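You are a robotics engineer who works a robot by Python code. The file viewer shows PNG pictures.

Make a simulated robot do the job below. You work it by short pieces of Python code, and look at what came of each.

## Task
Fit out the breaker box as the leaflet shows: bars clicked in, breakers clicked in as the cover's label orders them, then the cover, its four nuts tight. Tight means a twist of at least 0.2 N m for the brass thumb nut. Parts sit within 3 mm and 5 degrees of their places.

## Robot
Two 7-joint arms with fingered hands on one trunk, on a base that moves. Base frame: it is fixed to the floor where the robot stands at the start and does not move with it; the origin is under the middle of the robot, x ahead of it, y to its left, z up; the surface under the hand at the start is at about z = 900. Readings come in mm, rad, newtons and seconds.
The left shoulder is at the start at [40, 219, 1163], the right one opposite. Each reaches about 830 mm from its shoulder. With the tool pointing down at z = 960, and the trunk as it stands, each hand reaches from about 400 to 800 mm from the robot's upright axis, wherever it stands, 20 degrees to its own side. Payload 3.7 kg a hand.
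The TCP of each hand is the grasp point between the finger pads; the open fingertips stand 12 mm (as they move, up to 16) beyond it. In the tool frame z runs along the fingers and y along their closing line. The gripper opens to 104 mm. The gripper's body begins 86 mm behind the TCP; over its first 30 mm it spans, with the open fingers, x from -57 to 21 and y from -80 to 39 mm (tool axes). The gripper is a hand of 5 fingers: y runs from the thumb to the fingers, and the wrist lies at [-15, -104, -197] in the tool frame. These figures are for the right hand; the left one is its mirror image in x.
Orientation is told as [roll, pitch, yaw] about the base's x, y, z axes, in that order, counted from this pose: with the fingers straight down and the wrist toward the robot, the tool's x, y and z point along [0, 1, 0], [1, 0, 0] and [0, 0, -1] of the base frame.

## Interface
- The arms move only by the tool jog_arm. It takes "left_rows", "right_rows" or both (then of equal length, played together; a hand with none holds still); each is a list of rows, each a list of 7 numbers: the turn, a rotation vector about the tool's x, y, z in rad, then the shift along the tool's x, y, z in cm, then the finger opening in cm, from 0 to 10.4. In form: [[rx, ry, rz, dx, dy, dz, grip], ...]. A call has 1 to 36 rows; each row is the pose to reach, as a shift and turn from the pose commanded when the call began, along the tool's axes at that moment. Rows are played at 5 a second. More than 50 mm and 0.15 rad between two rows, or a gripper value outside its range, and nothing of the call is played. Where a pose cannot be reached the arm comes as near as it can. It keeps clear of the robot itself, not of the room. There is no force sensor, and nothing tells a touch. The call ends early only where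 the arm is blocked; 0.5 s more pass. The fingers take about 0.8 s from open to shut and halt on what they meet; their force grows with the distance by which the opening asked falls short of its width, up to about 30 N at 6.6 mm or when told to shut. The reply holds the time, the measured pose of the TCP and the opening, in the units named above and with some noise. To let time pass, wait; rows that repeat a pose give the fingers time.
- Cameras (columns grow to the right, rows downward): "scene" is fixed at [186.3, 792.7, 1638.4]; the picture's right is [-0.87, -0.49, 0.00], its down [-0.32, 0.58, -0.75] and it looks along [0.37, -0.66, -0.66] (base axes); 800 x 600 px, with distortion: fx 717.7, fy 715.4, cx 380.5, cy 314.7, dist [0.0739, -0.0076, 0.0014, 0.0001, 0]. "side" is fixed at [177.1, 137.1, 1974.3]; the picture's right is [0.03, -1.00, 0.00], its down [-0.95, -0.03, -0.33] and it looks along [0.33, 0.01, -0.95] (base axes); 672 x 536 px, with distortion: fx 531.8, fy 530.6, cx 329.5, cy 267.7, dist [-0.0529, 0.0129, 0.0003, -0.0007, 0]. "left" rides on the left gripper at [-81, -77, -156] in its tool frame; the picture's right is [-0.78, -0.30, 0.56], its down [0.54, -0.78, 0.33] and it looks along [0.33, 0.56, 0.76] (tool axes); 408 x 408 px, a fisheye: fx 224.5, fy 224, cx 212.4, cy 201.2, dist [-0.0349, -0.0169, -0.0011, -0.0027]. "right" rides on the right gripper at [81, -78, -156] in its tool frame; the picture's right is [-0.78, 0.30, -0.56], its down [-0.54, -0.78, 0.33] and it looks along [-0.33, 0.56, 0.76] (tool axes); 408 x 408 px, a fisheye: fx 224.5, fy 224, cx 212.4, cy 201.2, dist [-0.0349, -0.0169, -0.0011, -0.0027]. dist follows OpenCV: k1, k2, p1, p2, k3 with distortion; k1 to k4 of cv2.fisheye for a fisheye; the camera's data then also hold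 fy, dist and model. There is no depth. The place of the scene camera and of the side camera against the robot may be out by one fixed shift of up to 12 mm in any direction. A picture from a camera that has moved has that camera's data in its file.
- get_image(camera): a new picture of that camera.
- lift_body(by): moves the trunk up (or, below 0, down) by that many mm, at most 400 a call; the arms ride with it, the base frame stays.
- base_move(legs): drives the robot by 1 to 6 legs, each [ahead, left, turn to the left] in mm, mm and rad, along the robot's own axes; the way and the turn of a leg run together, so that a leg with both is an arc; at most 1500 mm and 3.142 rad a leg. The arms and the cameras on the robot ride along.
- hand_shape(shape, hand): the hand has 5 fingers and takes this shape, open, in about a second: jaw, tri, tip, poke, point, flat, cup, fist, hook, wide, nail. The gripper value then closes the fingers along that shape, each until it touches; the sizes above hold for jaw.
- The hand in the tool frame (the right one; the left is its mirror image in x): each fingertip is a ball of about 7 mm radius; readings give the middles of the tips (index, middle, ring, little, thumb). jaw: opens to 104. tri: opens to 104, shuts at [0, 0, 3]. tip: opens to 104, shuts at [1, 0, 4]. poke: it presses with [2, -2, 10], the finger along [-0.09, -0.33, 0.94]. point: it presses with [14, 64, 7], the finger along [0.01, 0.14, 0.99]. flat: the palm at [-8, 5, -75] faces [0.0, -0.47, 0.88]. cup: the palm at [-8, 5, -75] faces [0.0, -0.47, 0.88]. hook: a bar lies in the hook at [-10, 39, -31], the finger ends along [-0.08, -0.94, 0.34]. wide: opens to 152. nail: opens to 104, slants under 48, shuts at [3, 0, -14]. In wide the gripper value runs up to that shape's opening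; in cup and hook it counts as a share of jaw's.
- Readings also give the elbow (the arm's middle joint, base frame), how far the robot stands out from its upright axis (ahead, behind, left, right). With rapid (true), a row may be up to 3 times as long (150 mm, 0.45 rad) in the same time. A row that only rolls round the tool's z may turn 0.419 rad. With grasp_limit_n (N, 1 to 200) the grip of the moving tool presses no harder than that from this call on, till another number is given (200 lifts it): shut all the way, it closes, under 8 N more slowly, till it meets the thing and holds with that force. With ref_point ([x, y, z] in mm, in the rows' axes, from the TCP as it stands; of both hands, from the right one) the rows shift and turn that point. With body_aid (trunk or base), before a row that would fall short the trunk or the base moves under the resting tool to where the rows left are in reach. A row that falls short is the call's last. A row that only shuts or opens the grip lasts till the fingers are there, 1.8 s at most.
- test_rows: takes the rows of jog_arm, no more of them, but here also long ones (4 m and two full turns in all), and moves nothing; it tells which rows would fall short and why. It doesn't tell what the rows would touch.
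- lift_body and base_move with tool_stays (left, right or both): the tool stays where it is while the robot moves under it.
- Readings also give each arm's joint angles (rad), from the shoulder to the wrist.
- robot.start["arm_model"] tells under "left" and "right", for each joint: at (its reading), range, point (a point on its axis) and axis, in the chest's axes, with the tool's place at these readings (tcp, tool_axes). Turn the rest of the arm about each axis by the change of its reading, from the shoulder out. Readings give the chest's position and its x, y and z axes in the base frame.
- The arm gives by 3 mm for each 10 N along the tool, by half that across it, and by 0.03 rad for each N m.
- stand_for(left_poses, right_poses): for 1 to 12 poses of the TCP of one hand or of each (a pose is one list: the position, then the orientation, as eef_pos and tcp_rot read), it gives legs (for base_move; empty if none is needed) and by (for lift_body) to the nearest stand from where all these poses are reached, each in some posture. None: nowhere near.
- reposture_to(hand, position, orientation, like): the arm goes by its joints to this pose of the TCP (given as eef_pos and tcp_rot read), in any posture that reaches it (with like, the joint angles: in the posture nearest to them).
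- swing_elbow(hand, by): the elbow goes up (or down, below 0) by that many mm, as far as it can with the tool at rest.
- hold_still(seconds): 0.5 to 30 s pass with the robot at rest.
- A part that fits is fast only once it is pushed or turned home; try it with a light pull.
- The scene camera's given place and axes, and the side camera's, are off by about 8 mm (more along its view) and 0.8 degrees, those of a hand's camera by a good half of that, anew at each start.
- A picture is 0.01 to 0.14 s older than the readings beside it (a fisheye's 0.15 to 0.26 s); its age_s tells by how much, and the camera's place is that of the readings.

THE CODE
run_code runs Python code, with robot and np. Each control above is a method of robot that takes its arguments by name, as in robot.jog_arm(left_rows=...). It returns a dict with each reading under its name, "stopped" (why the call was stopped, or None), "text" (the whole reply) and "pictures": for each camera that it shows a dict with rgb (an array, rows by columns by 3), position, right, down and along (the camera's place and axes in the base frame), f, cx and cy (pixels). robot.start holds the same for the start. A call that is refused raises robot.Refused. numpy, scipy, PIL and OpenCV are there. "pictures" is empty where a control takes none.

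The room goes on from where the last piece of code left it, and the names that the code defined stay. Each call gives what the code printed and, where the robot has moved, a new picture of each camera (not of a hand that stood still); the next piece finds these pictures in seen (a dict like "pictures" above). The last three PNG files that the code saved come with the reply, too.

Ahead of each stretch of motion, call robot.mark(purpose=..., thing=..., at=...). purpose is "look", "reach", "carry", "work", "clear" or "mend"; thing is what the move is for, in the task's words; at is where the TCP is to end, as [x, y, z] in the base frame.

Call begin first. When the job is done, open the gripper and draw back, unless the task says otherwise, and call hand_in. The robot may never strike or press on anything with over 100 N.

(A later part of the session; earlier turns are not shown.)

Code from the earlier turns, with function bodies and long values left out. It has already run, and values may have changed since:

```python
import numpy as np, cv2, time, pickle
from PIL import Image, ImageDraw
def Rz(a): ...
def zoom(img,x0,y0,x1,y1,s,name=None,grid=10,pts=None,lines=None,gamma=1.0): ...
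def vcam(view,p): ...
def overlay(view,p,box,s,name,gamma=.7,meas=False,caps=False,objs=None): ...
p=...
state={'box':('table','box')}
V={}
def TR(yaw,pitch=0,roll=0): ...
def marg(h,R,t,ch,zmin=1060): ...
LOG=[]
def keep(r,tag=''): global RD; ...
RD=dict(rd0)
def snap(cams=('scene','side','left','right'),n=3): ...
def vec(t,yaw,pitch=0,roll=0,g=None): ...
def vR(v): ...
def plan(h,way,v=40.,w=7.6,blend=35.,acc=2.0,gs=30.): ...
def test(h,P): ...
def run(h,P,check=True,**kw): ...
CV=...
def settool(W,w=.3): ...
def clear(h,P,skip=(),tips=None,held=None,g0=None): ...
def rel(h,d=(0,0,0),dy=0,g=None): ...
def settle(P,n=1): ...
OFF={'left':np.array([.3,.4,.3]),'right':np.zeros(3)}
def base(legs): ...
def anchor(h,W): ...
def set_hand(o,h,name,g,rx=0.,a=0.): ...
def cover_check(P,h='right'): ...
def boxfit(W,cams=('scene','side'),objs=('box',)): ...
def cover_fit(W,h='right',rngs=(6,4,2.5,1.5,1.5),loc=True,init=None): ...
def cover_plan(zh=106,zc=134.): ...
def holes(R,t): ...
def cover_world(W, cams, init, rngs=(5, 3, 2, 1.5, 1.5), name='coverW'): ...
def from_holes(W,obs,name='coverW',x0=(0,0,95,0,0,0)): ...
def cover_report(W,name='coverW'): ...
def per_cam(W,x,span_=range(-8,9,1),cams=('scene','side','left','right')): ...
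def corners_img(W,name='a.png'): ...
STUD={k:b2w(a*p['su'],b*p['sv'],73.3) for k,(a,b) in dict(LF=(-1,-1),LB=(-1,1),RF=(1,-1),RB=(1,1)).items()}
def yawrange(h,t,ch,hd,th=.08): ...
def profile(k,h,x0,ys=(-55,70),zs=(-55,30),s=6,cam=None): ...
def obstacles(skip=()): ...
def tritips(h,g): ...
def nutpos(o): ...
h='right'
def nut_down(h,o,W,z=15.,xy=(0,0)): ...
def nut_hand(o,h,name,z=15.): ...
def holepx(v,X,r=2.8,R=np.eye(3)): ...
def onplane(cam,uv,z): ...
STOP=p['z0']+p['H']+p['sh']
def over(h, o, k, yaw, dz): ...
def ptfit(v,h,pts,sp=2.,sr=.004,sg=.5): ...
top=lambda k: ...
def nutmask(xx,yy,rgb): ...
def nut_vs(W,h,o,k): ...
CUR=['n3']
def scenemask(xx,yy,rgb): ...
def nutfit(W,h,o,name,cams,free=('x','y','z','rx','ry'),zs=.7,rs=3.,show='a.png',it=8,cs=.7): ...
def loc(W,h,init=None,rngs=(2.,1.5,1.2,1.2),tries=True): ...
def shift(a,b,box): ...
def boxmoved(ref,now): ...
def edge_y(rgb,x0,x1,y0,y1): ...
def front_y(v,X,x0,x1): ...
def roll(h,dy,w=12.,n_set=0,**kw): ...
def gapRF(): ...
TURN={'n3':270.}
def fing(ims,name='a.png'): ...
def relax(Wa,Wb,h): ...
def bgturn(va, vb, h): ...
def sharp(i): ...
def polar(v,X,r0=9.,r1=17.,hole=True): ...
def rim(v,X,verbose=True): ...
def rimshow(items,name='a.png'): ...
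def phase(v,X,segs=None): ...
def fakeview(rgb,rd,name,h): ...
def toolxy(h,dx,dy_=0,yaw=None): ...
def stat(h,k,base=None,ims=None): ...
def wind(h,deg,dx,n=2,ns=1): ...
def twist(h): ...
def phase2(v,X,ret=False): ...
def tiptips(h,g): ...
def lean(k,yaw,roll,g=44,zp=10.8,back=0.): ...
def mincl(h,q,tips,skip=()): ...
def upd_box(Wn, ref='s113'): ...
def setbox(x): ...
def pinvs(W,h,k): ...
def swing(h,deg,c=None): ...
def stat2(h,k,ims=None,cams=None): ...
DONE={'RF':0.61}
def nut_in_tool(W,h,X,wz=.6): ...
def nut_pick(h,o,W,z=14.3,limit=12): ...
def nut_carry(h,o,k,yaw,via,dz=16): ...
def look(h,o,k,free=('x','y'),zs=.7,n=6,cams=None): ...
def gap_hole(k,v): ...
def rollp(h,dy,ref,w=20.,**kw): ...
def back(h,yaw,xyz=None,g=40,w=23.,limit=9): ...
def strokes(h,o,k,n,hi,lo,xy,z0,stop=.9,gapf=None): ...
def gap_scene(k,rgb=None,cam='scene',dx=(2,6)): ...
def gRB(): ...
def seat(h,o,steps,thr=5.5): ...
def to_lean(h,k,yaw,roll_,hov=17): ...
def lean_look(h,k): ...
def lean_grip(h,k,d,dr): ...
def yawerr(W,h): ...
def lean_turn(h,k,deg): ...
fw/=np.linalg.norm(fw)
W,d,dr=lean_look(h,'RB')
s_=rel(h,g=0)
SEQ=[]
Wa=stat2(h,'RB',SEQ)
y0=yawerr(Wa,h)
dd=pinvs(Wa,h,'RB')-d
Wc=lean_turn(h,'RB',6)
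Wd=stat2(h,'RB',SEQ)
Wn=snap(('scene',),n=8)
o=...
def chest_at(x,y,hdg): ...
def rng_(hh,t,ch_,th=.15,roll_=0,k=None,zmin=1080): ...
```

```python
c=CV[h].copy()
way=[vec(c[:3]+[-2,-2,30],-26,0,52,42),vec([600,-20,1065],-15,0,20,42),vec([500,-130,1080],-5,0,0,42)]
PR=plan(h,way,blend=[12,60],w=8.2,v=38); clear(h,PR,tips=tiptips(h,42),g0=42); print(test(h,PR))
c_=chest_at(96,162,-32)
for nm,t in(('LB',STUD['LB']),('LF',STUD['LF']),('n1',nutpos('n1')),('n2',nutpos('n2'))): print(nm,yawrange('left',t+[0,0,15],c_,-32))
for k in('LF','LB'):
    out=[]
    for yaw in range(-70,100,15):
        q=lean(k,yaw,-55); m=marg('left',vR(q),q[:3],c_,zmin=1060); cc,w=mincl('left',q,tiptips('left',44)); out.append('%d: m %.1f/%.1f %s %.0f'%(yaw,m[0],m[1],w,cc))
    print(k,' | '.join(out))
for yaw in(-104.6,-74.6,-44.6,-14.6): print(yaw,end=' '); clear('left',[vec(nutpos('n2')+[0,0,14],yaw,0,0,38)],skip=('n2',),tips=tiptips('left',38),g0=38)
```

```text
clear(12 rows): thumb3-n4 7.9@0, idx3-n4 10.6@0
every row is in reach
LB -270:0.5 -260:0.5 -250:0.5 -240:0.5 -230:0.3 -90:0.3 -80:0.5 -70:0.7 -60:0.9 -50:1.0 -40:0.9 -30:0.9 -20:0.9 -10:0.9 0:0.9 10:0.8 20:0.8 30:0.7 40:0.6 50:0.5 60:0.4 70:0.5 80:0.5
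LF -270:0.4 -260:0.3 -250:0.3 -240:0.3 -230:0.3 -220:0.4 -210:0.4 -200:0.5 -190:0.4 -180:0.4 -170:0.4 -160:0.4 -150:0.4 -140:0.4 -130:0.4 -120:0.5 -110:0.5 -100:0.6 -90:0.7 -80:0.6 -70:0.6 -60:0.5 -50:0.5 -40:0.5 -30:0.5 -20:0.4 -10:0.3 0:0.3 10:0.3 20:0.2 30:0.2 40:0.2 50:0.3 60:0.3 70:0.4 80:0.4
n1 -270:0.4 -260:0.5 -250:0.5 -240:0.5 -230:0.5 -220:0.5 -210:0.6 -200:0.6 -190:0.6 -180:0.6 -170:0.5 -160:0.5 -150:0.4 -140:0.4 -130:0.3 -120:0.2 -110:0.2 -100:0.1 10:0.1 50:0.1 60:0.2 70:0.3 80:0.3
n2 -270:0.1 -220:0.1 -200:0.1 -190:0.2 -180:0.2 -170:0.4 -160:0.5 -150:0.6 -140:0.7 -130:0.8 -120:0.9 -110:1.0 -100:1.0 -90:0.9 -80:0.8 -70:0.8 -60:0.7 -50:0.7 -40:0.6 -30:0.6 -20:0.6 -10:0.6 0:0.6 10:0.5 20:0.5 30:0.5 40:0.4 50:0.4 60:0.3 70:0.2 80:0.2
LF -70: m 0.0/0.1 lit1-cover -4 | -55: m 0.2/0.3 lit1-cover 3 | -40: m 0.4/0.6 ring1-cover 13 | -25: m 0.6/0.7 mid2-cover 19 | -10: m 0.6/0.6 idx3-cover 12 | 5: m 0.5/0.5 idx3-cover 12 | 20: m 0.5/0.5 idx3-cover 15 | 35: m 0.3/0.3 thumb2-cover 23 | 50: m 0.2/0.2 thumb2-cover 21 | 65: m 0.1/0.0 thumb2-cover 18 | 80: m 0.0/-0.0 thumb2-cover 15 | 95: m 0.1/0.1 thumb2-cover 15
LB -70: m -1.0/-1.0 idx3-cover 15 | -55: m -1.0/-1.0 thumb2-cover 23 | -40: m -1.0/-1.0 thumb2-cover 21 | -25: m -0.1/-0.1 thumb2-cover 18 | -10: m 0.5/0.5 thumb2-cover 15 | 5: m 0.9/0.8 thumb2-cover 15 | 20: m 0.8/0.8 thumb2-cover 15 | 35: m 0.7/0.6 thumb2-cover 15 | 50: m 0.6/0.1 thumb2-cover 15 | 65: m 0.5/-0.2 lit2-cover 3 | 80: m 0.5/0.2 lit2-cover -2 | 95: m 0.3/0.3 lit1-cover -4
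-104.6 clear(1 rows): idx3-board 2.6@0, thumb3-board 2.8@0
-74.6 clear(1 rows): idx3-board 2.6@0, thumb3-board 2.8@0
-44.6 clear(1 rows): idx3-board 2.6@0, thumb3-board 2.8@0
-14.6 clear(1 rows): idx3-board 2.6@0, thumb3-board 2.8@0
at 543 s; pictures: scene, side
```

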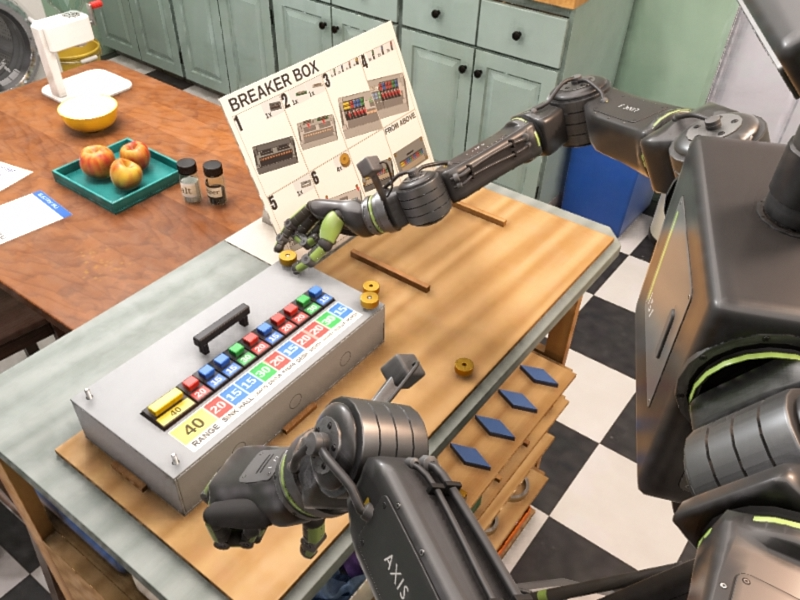

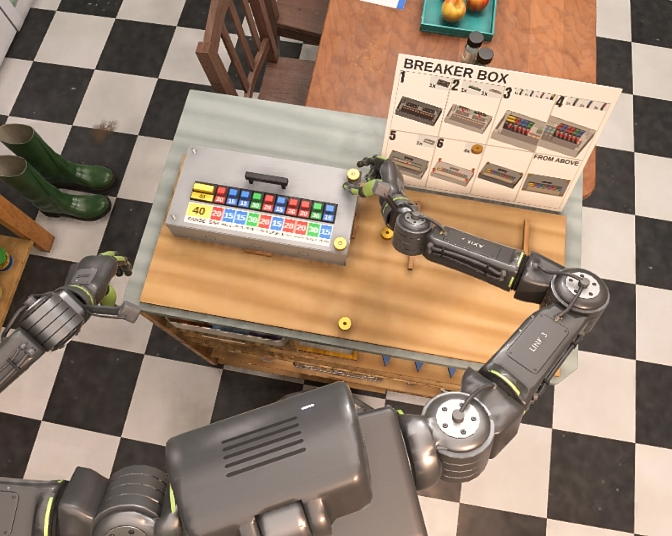

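```python
import inspect
names=['vec','rel','plan','settle','clear','tiptips','test','run','shut','base','anchor','keep','over','lean','swing','toolxy','twist','mincl','marg','yawrange','snap','settool','loc','nutfit','nut_vs','nut_in_tool','nutpos','pinvs','nut_pick','nut_carry','look','rollp','back','strokes','gap_scene','seat','phase2','to_lean','lean_look','stat2','yawerr','lean_turn','relax','bgturn','boxmoved','upd_box']
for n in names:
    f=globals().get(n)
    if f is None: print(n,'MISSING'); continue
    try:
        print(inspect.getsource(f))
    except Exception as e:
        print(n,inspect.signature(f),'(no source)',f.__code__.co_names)
print(CV,OFF,STUD,STOP,TURN,DONE,CUR)
print(np.round(np.array(PR),1))
```

```text
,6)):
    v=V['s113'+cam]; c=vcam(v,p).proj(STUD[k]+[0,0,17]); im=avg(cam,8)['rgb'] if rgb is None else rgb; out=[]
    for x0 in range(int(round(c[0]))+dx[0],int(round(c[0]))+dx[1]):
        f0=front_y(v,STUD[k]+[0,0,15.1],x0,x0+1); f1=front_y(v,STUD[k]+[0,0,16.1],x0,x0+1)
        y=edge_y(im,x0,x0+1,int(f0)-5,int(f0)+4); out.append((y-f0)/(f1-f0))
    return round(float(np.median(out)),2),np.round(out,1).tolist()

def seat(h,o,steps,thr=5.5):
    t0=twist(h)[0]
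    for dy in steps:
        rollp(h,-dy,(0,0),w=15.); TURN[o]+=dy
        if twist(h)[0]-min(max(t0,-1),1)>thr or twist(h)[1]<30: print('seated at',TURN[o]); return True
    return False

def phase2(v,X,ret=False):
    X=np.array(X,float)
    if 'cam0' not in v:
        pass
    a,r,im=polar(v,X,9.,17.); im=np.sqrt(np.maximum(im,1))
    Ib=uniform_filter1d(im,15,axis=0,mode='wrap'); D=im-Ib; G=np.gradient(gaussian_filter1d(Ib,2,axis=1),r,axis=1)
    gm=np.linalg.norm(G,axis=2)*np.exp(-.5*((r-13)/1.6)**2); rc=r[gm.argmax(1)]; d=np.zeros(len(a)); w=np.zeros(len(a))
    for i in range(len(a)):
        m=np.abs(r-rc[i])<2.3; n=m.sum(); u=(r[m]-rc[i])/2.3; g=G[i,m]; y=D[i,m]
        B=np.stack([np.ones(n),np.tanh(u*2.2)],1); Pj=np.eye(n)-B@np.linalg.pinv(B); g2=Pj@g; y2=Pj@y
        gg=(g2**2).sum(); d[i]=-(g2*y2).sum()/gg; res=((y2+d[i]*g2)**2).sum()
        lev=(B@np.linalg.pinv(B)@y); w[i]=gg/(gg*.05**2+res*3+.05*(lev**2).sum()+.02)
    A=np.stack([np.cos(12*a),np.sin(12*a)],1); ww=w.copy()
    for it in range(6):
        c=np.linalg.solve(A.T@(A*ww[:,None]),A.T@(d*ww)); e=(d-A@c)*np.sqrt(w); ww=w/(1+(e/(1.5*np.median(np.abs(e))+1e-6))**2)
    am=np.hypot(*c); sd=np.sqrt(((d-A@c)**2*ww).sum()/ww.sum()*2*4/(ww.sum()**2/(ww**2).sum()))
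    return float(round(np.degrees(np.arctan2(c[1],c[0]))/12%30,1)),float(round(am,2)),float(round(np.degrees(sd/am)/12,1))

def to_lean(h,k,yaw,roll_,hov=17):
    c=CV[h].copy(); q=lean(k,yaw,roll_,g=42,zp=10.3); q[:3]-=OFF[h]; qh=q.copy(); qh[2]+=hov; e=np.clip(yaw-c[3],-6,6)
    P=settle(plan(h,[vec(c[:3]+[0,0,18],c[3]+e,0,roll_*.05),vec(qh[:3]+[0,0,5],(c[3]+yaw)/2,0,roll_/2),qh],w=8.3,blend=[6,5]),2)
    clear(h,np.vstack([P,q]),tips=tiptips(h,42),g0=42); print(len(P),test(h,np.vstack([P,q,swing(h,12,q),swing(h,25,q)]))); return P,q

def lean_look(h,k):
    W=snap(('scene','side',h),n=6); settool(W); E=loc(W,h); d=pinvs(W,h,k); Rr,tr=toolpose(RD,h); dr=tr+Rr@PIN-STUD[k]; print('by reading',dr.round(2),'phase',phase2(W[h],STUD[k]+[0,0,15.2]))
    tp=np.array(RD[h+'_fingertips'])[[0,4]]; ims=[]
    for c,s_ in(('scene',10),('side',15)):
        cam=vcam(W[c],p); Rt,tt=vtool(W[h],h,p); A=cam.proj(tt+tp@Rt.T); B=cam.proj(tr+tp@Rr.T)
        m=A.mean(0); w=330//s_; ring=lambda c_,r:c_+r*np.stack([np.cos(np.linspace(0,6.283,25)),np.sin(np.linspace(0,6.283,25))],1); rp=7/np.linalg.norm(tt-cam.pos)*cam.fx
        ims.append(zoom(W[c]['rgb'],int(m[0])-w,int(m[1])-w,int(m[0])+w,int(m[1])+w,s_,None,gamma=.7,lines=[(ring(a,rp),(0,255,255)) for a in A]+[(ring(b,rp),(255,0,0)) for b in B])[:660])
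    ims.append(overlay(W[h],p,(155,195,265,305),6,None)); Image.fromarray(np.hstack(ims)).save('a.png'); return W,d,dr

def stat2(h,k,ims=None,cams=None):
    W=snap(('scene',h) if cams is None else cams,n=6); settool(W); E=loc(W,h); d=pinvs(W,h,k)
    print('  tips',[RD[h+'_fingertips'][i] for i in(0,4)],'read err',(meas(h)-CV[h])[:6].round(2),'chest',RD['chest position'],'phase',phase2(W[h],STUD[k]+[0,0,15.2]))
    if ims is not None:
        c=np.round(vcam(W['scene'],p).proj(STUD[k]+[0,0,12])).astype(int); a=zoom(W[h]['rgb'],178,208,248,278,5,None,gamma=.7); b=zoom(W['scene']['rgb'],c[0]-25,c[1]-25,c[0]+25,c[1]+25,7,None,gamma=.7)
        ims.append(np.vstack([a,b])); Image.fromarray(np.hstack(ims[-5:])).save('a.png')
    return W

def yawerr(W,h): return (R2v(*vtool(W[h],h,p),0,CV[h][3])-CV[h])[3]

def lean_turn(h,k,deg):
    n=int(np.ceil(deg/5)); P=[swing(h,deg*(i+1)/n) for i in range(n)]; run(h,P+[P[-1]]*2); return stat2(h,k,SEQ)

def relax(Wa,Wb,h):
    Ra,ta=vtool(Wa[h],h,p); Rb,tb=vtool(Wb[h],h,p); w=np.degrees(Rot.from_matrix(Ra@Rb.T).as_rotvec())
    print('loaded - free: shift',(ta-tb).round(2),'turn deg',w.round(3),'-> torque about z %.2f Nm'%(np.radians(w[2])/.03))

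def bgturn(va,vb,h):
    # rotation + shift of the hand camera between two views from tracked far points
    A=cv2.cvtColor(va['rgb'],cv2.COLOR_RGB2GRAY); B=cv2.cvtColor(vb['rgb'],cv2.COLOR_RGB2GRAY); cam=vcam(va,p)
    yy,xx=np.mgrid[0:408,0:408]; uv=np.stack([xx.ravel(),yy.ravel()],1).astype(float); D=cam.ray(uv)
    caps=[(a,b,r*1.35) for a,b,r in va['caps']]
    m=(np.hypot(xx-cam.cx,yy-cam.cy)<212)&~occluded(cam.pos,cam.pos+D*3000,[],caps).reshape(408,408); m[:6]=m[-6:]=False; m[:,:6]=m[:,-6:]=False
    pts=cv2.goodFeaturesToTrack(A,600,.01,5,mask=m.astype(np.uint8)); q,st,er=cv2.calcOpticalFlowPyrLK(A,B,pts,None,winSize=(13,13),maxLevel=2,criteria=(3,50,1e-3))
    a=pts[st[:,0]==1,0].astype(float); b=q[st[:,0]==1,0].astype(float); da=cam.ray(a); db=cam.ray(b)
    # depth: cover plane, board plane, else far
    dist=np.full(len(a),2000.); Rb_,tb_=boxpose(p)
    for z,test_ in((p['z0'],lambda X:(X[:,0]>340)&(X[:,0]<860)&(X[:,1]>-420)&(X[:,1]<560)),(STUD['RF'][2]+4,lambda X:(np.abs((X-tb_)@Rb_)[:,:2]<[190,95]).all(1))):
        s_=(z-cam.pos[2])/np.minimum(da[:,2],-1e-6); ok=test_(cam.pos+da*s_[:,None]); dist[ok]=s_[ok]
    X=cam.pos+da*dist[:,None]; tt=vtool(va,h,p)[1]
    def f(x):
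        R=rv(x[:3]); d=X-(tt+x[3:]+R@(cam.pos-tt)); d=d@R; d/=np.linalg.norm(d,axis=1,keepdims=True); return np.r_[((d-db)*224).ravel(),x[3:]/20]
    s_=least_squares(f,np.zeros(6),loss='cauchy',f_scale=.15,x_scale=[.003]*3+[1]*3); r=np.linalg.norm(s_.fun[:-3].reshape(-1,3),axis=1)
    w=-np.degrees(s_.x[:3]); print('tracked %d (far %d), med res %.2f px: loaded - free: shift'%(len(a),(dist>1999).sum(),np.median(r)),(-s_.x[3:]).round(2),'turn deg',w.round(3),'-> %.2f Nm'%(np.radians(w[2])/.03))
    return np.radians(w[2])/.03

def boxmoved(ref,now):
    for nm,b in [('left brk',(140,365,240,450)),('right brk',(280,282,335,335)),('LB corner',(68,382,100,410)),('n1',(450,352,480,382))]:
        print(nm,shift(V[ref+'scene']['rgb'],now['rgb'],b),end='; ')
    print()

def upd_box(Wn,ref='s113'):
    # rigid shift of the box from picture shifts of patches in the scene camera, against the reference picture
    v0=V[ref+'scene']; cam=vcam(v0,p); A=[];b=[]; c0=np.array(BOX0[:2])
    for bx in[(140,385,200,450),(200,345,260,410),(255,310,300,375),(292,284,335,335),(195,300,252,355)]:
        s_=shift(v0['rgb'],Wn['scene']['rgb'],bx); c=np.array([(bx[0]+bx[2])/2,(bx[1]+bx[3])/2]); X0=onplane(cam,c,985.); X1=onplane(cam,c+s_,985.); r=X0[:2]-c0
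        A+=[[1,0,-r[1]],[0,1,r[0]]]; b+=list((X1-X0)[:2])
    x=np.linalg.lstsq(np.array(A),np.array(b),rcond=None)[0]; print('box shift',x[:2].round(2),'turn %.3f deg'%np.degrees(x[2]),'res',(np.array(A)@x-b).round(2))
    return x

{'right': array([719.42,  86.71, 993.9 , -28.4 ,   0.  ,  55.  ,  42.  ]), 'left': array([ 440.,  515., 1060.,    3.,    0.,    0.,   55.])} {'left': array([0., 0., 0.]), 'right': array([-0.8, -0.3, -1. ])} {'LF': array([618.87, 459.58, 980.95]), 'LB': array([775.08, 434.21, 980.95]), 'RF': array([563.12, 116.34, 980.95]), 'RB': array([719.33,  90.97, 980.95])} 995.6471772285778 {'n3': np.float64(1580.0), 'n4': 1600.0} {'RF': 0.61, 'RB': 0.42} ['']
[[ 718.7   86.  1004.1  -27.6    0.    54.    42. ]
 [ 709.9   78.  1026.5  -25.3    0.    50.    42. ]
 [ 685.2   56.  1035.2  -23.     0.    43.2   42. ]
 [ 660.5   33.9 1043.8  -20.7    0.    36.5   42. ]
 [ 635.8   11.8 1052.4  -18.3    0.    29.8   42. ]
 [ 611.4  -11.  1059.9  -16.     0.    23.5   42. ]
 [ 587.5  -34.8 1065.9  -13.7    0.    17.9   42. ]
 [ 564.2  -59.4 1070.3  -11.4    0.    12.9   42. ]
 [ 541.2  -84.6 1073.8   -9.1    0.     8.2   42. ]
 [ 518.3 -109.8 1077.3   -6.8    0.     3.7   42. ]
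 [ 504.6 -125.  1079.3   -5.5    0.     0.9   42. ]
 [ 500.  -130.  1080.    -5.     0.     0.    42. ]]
at 543 s; pictures: none, as the robot has not moved
```

```python
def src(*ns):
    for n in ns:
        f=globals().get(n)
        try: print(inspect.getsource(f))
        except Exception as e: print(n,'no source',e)
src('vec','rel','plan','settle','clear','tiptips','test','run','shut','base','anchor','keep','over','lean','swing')
```

```text
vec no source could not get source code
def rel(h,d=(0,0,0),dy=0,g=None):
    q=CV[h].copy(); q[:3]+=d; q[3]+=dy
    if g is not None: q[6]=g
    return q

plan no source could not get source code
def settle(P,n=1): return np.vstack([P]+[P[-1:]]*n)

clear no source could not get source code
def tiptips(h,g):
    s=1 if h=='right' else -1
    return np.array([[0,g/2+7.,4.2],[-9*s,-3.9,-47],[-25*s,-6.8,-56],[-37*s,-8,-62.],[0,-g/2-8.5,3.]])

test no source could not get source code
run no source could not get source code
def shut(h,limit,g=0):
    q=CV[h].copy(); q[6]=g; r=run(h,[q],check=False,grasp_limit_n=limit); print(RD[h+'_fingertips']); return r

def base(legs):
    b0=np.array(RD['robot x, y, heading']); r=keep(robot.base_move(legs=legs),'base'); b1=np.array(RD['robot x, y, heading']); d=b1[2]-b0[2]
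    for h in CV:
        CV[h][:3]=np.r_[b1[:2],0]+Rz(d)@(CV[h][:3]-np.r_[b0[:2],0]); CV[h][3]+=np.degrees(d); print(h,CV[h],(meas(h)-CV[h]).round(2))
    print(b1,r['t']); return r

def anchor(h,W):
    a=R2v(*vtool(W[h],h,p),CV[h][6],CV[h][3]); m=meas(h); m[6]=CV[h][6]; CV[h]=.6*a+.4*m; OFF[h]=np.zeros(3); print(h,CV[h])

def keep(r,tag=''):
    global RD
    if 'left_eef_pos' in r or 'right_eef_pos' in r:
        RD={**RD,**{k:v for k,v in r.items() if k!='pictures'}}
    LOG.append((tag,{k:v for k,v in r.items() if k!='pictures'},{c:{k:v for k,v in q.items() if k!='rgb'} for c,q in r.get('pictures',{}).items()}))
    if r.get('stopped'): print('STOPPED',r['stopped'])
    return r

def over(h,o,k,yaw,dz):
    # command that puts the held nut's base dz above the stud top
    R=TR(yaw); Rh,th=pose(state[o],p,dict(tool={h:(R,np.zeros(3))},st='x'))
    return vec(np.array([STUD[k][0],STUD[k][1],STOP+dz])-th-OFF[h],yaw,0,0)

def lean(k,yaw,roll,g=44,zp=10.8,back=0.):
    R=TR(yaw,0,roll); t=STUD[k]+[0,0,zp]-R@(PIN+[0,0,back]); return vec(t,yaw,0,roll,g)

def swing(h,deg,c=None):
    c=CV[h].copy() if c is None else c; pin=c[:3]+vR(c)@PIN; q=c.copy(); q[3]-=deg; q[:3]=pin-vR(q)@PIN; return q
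at 543 s; pictures: none, as the robot has not moved
```

```python
robot.mark(purpose='clear',thing='brass thumb nut',at=[500.,-130.,1080.])
r=run('right',PR)
print(RD['robot x, y, heading'],RD['chest position'])
print({k:RD[k] for k in RD if 'joint' in k or 'elbow' in k or 'stands' in k})
```

```text
t 546.3 right 12 rows; cmd [ 500. -130. 1080.   -5.    0.    0.   42.] err [-1.4  -1.3  -2.3   0.19  0.06  0.17] grip 44.0 trunk 1228.4
["right joints allow a turn about the tool's z of: [0.0, -4.014]"]
[95.9, 162.2, 0.251] [98.3, 160.4, 1228.4]
{'left_joint angles': [2.208, 1.295, -2.168, 2.293, 1.211, -1.03, 0.911], 'left_elbow': [96.2, 695.7, 1283.0], 'right_joint angles': [1.581, 1.829, -1.354, 2.506, 1.203, -1.363, 1.044], 'right_elbow': [201.9, -361.3, 1231.8], 'stands out': [487.0, 293.0, 591.0, 600.0], "right joints allow a turn about the tool's z of": [0.0, -4.014], "left joints allow a turn about the tool's z of": [3.665, -2.094]}
at 546 s; pictures: scene, right, side
```

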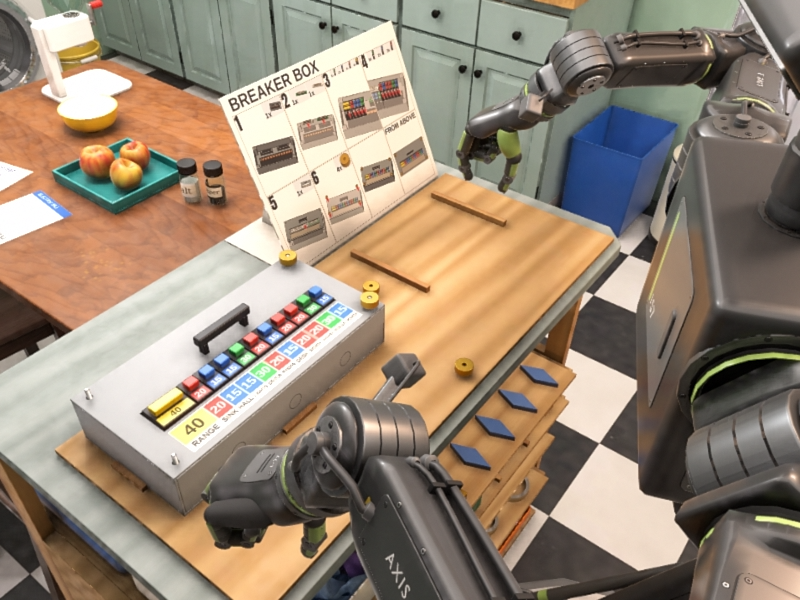

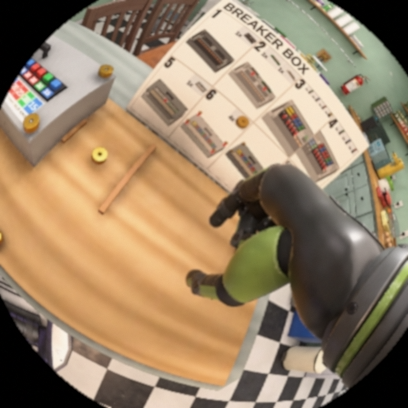

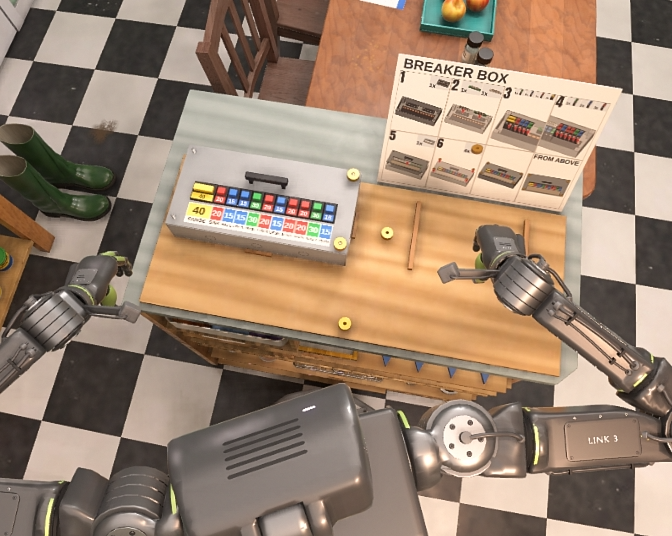

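```python
last=None
for tag,r,_ in LOG:
    b=r.get('robot x, y, heading')
    if b is not None and (last is None or np.abs(np.array(b)-last).max()>3 or abs(b[2]-last[2])>.03):
        print(tag,r.get('t'),b,r.get('stands out'),r.get('stopped')); last=np.array(b)
print(robot.start['text'][:2500])
print(nutpos('n1'),nutpos('n2'),state['n1'],state['n2'],p['n1.a'],p['n2.a'])
```

```text
base 2.2 [99.5, 160.9, -0.101] [503.0, 344.0, 584.0, 351.0] None
base 96.6 [95.9, 162.2, 0.251] [534.0, 294.0, 591.0, 591.0] None
t: 0.0
left_eef_pos: [351.6, 295.9, 1185.7]
left_tcp_rot: [0.0, 0.001, 0.001]
left_grip_width: 103.6
left_shape: jaw
left_fingertips: [[-6.0, 58.2, 2.5], [10.5, 58.9, 4.1], [28.3, 60.2, 0.6], [42.3, 57.7, -18.6], [-0.1, -58.7, 2.2]]
left_joint angles: [0.112, 1.997, 0.553, 2.192, 1.857, -1.346, 0.813]
left_elbow: [41.5, 503.3, 1307.6]
right_eef_pos: [425.0, 2.3, 1248.8]
right_tcp_rot: [-0.002, 0.0, 0.001]
right_grip_width: 103.7
right_shape: jaw
right_fingertips: [[5.8, 58.6, 3.5], [-10.4, 58.7, 3.8], [-28.2, 59.2, 0.0], [-42.6, 57.2, -19.2], [0.2, -58.6, 2.1]]
right_joint angles: [2.241, 0.291, -1.419, 1.628, -1.538, 1.728, -1.799]
right_elbow: [281.6, -289.4, 1358.2]
trunk travel left (down, up): [-400.0, 71.0]
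robot x, y, heading: [-1.2, 0.1, -0.002]
stands out: [502.0, 344.0, 583.0, 352.0]
chest position: [0.9, 2.1, 1162.1]
chest axes: [[1.0, 0.0, -0.0011], [0.0, 1.0, -0.0015], [0.0011, 0.0015, 1.0]]
[416.08 103.68 907.65] [618.    14.48 907.65] ('table', 'n1') ('table', 'n2') 0.0 0.0
at 546 s; pictures: none, as the robot has not moved
```

```python
W=snap(n=4)
cam=vcam(W['side'],p)
for uv in[(140,313),(345,355),(560,392),(240,372),(500,397)]: print(uv,onplane(cam,np.array(uv,float),900.).round(0))
print([k for k in V][:40])
a=zoom(W['scene']['rgb'],480,300,800,600,3,None,gamma=.6); b=zoom(W['left']['rgb'],0,0,408,408,2,None,gamma=.7); c=zoom(W['right']['rgb'],0,0,408,408,2,None,gamma=.7)
Image.fromarray(a).save('a.png'); Image.fromarray(np.hstack([b,c])).save('b.png')
s0=robot.start['pictures']; Image.fromarray(np.hstack([cv2.resize(s0['scene']['rgb'],(1088,816)),cv2.resize(s0['left']['rgb'],(816,816))])).save('c.png')
```

```text
s169
(140, 313) [434. 533. 900.]
(345, 355) [355. 101. 900.]
(560, 392) [ 287. -333.  900.]
(240, 372) [316. 313. 900.]
(500, 397) [ 276. -210.  900.]
['s0scene', 's0side', 's0left', 's0right', 's1scene', 's1side', 's1left', 's1right', 's2scene', 's2side', 's2left', 's2right', 's3scene', 's3side', 's3left', 's4left', 's5left', 's6left', 's7left', 's8scene', 's8side', 's8left', 's9side', 's9left', 's10side', 's10left', 's11scene', 's11side', 's11left', 's12left', 's13left', 's14left', 's14side', 's15left', 's15side', 's16scene', 's16side', 's16left', 's17side', 's17left']
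at 546 s; pictures: a.png, b.png, c.png
```

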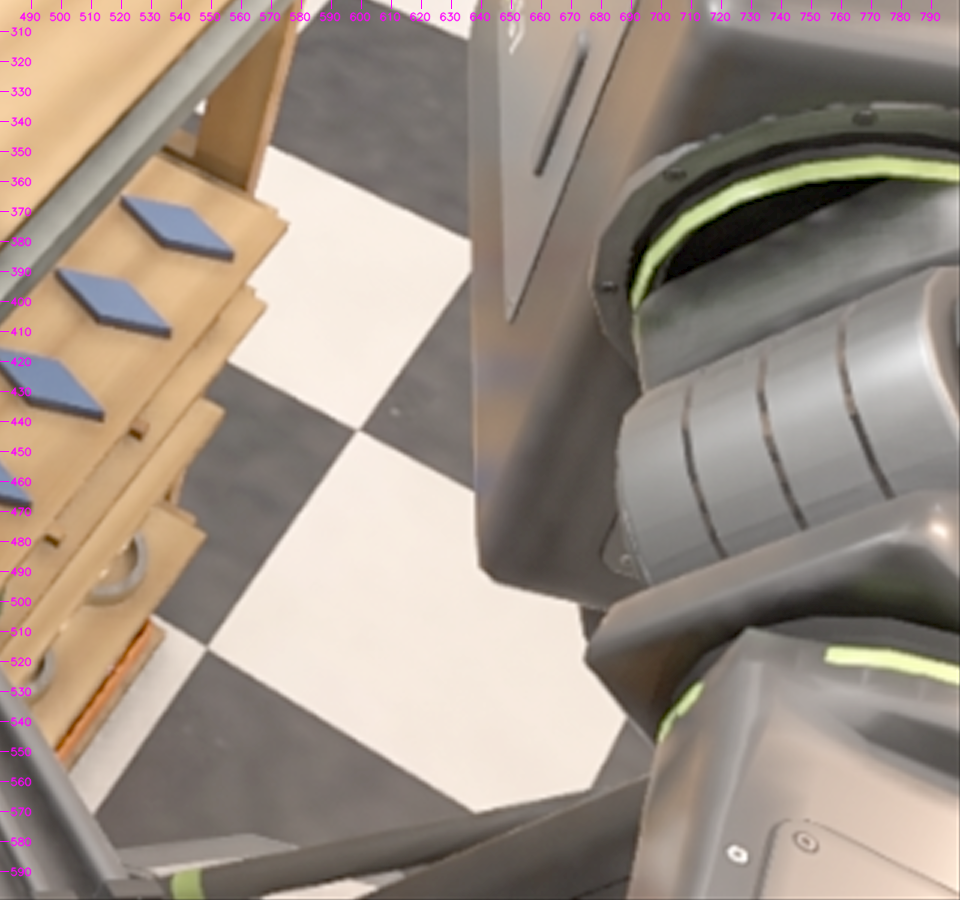

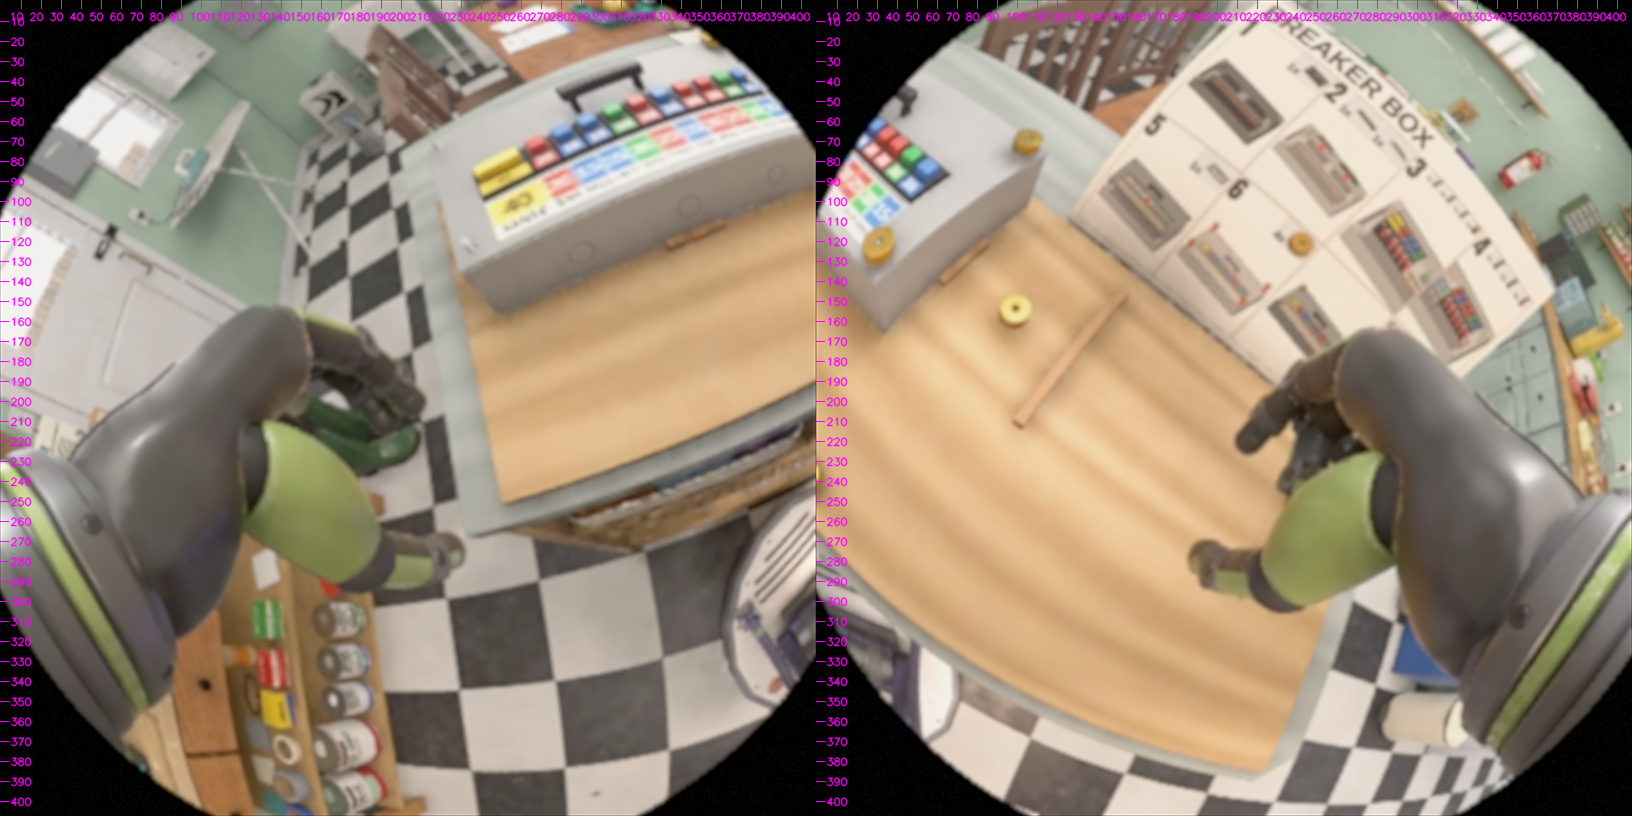

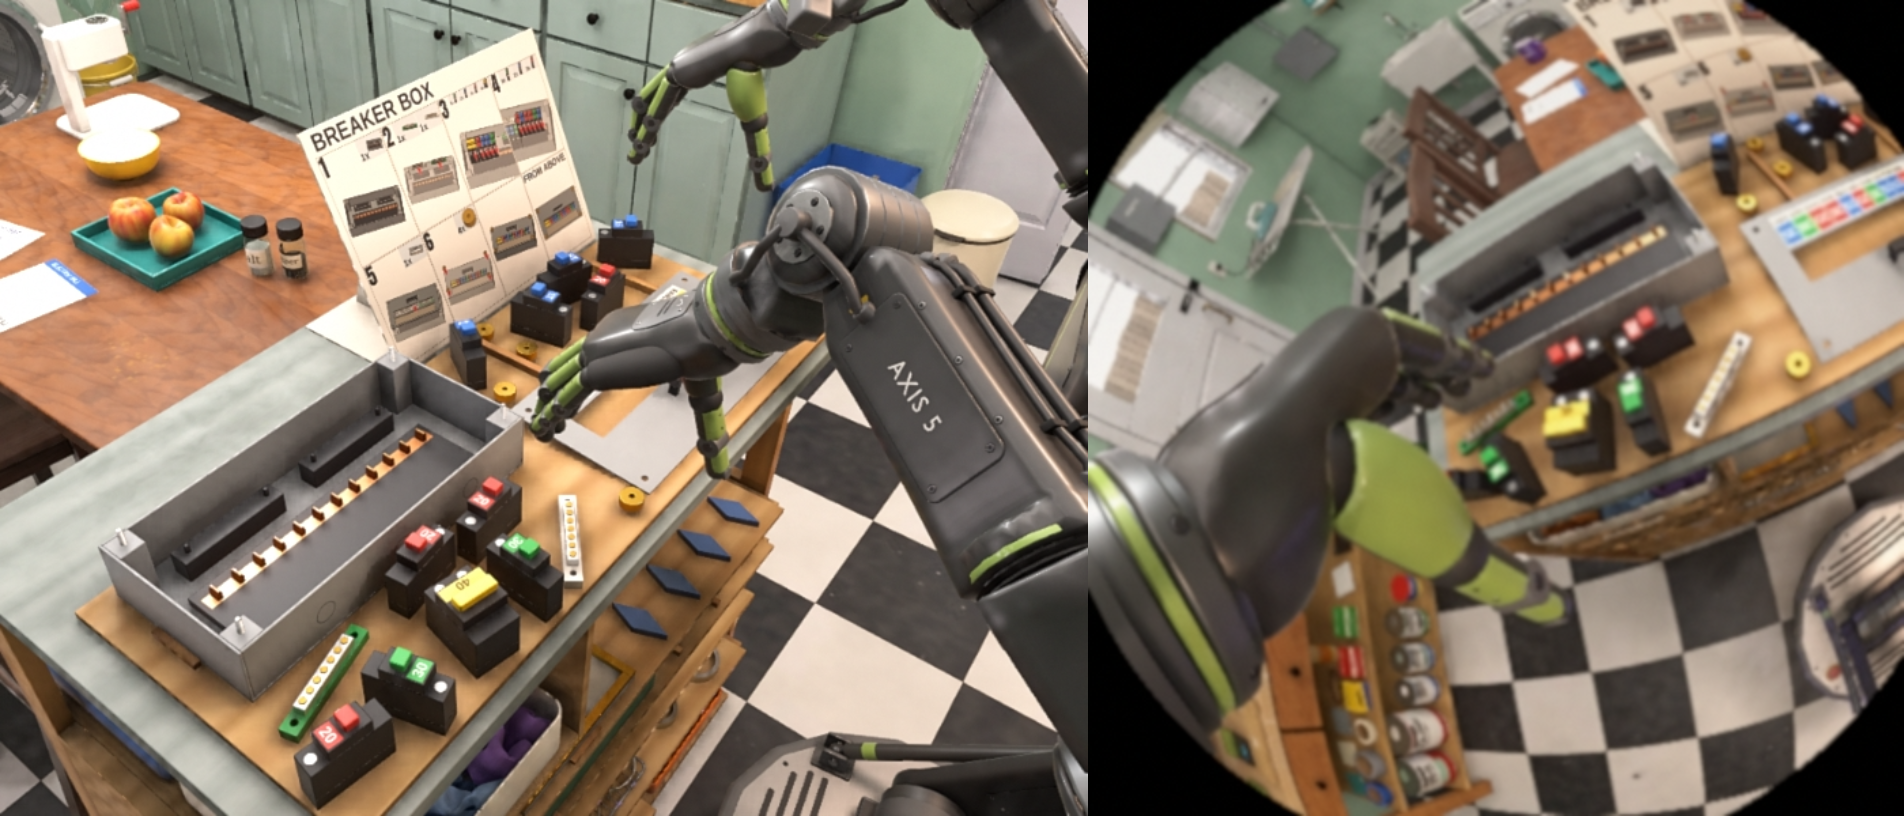

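```python
robot.mark(purpose='reach',thing='brass thumb nut',at=[618.,14.,922.])
r=keep(robot.hand_shape(shape='tip',hand='left'),'shape'); print(RD['left_grip_width'],RD['left_fingertips'],RD['left_shape'])
CV['left'][6]=104.
base([[0,0,-0.81]])
W=snap(n=5); settool(W); E=loc(W,'left',rngs=(4.,3.,2.,1.5,1.2))
Image.fromarray(overlay(W['left'],p,(0,0,408,408),3,None)).save('a.png')
```

```text
97.8 [[-0.8, 57.7, 2.8], [9.1, -3.3, -45.5], [25.4, -6.8, -56.4], [37.6, -7.5, -61.9], [0.6, -59.0, 2.3]] tip
right [ 157.97 -334.46 1080.    -52.33    0.      0.     42.  ] [-1.27  2.06 -1.9   0.36  0.06  0.34  2.  ]
left [ 591.53  146.84 1060.    -44.33    0.      0.    104.  ] [-2.83  3.26  0.5   0.09 -0.06 -0.29 -6.3 ]
[ 98.9  160.7   -0.57] 549.6
s170
loc score 180 N 228 e 0.44 actual-cmd [-2.77  4.78  0.47  0.33 -0.04 -0.21] -read [ 0.06  1.52 -0.03  0.23  0.02  0.08] sd [0.26 0.18 0.23]
at 551 s; pictures: scene, right, left, side, a.png
```

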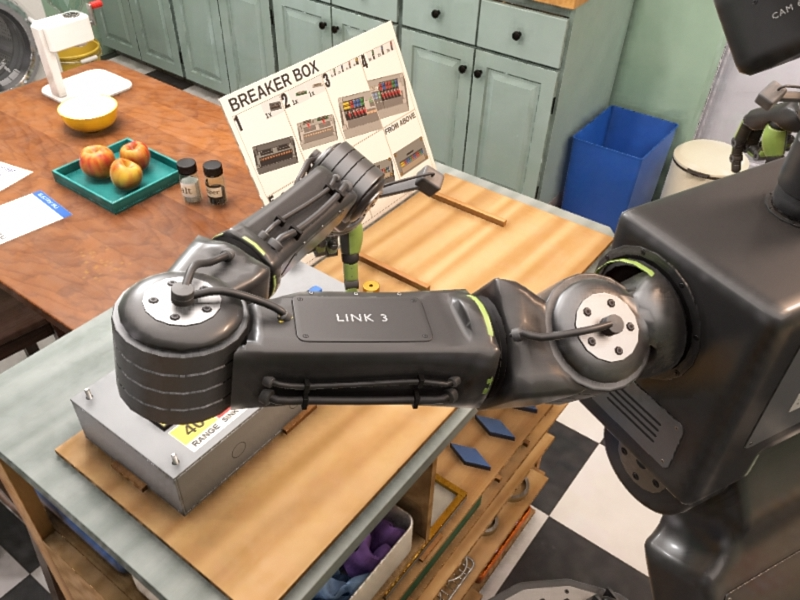

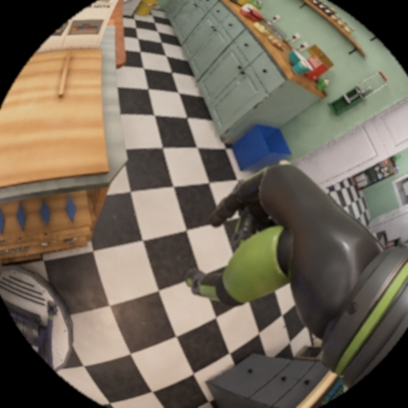

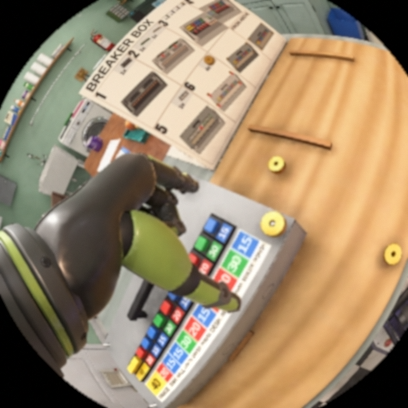

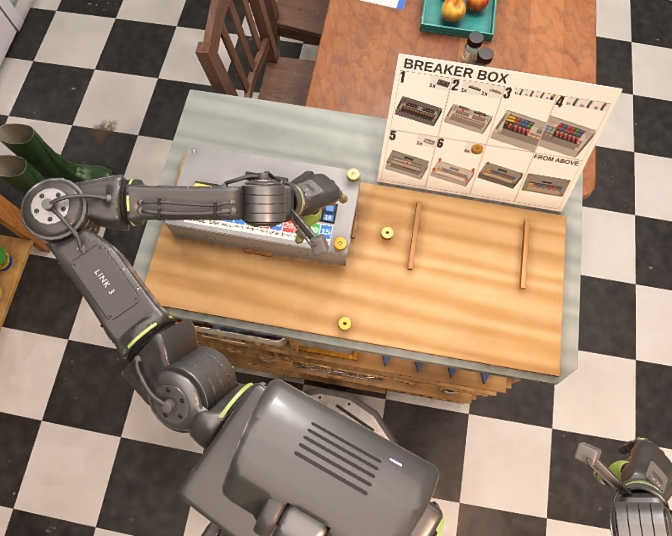

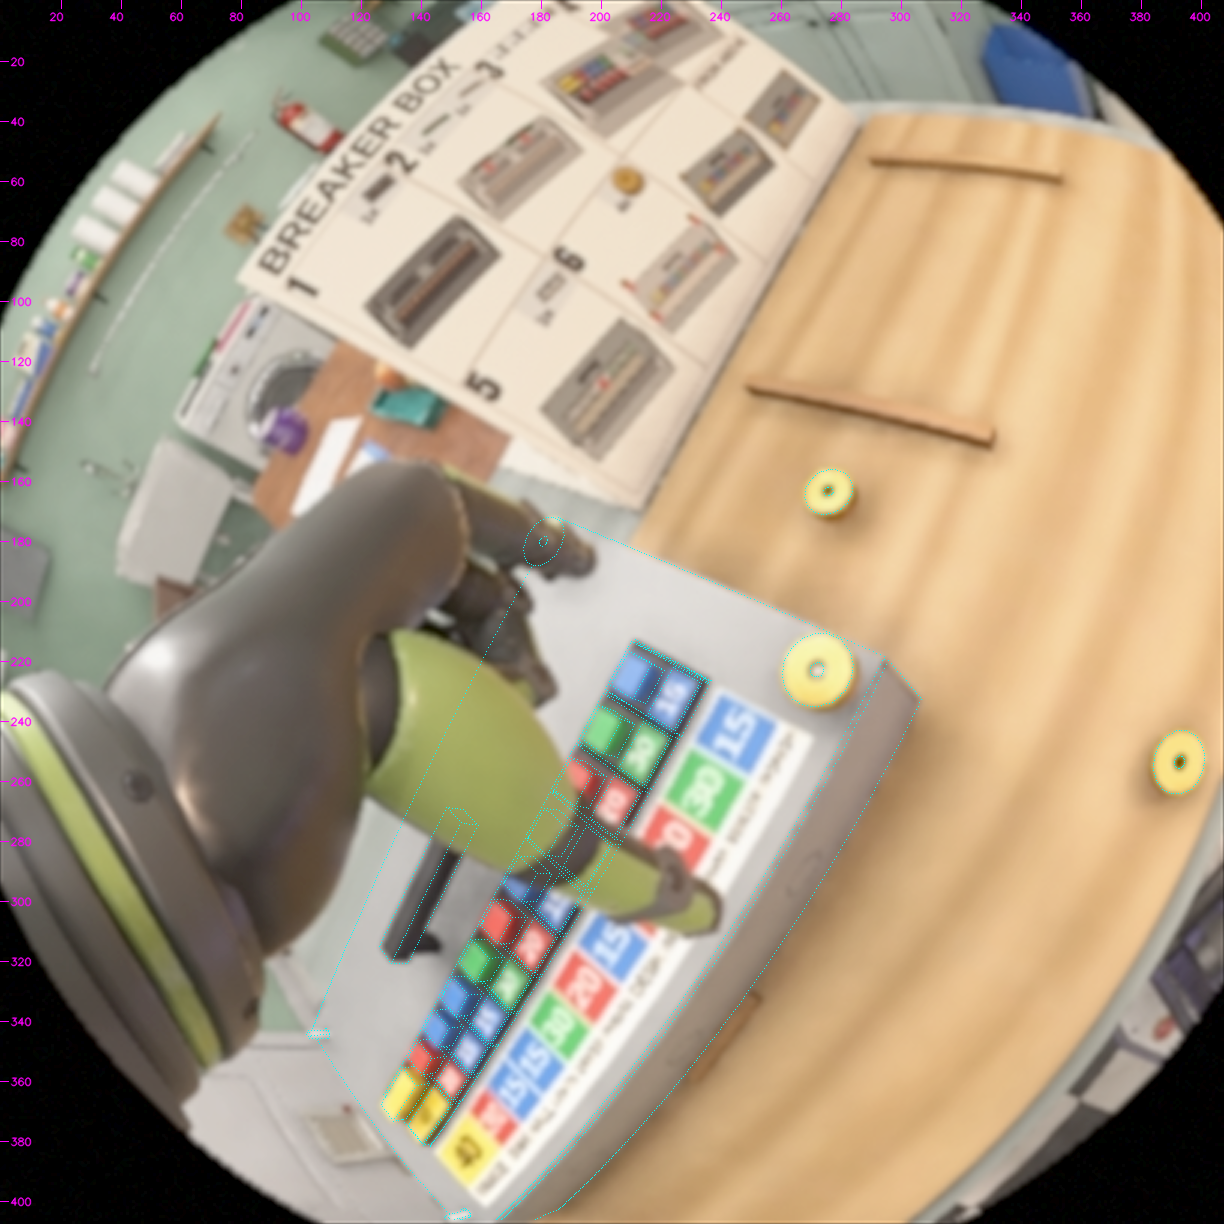

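```python
anchor('left',W); h='left'
X=nutpos('n2'); print(phase2(W['left'],X+[0,0,15.1]), phase2(W['left'],nutpos('n1')+[0,0,15.1]), phase2(W['left'],STUD['RF']+[0,0,15.2]))
for o in('n1','n2'):
    cam=vcam(W[h],p); c=holepx(W[h],nutpos(o)+[0,0,15.1]); print(o,onplane(cam,c,p['z0']+15.1).round(1),nutpos(o))
yaw=-44.6
qh=vec([X[0],X[1],p['z0']+30],yaw,0,0,35); qd=qh.copy(); qd[2]=p['z0']+14.3
P=settle(plan(h,[vec([X[0]-2,X[1]+8,1030],yaw,0,0,38),qh],v=32,blend=[30]),2)
print(P.round(1)); clear(h,np.vstack([P,qd]),tips=tiptips(h,35),g0=35); print(test(h,np.vstack([P,qd])))
ch=chest_at(98.9,160.7,np.degrees(-.57))
for k in('LB','LF'): print(k,yawrange(h,STUD[k]+[0,0,16],ch,-32))
print('n1',yawrange(h,nutpos('n1')+[0,0,14],ch,-32)); print('n2',yawrange(h,nutpos('n2')+[0,0,14],ch,-32))
```

```text
left [ 588.74  151.01 1060.48  -44.09   -0.05   -0.24  104.  ]
(28.1, 0.04, 2.8) (19.3, 0.1, 0.5) (12.3, 0.09, 0.9)
n1 [415.9 103.6 922.7] [416.08 103.68 907.65]
n2 [618.5  14.  922.7] [618.    14.48 907.65]
[[ 590.7  141.9 1058.3  -44.1   -0.    -0.2   99.3]
 [ 595.8  117.6 1052.5  -44.2   -0.    -0.2   86.8]
 [ 602.3   87.2 1045.3  -44.3   -0.    -0.1   71.2]
 [ 608.7   56.8 1038.1  -44.5   -0.    -0.1   55.6]
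 [ 614.6   29.2 1024.5  -44.6   -0.    -0.    41.5]
 [ 616.8   19.4  994.8  -44.6    0.     0.    36.9]
 [ 617.4   16.7  963.1  -44.6    0.     0.    35.8]
 [ 617.9   15.   944.   -44.6    0.     0.    35.2]
 [ 618.    14.5  937.6  -44.6    0.     0.    35. ]
 [ 618.    14.5  937.6  -44.6    0.     0.    35. ]
 [ 618.    14.5  937.6  -44.6    0.     0.    35. ]]
clear(12 rows): idx3-board 2.9@11, thumb3-board 3.1@11, thumb3-n2 5.9@11, idx3-n2 6.9@11
every row is in reach
LB -270:0.5 -260:0.5 -250:0.5 -240:0.5 -230:0.3 -220:0.1 -100:0.1 -90:0.3 -80:0.5 -70:0.7 -60:0.9 -50:0.9 -40:0.9 -30:0.9 -20:0.9 -10:0.9 0:0.8 10:0.8 20:0.8 30:0.8 40:0.7 50:0.6 60:0.5 70:0.5 80:0.5
LF -270:0.4 -260:0.3 -250:0.3 -240:0.3 -230:0.3 -220:0.4 -210:0.4 -200:0.5 -190:0.4 -180:0.4 -170:0.4 -160:0.4 -150:0.4 -140:0.4 -130:0.4 -120:0.5 -110:0.5 -100:0.6 -90:0.7 -80:0.6 -70:0.6 -60:0.5 -50:0.5 -40:0.5 -30:0.5 -20:0.4 -10:0.3 0:0.3 10:0.3 20:0.2 30:0.2 40:0.2 50:0.3 60:0.3 70:0.3 80:0.4
n1 -270:0.4 -260:0.4 -250:0.4 -240:0.5 -230:0.5 -220:0.6 -210:0.6 -200:0.6 -190:0.6 -180:0.5 -170:0.5 -160:0.5 -150:0.4 -140:0.3 -130:0.3 -120:0.2 -110:0.2 -100:0.1 10:0.1 50:0.1 60:0.2 70:0.3 80:0.4
n2 -270:0.1 -230:0.1 -220:0.2 -210:0.1 -200:0.2 -190:0.2 -180:0.3 -170:0.4 -160:0.5 -150:0.6 -140:0.7 -130:0.8 -120:0.9 -110:1.0 -100:1.0 -90:0.9 -80:0.8 -70:0.7 -60:0.7 -50:0.6 -40:0.6 -30:0.6 -20:0.6 -10:0.6 0:0.6 10:0.5 20:0.5 30:0.5 40:0.4 50:0.4 60:0.3 70:0.2 80:0.2
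at 553 s; pictures: scene, side
```

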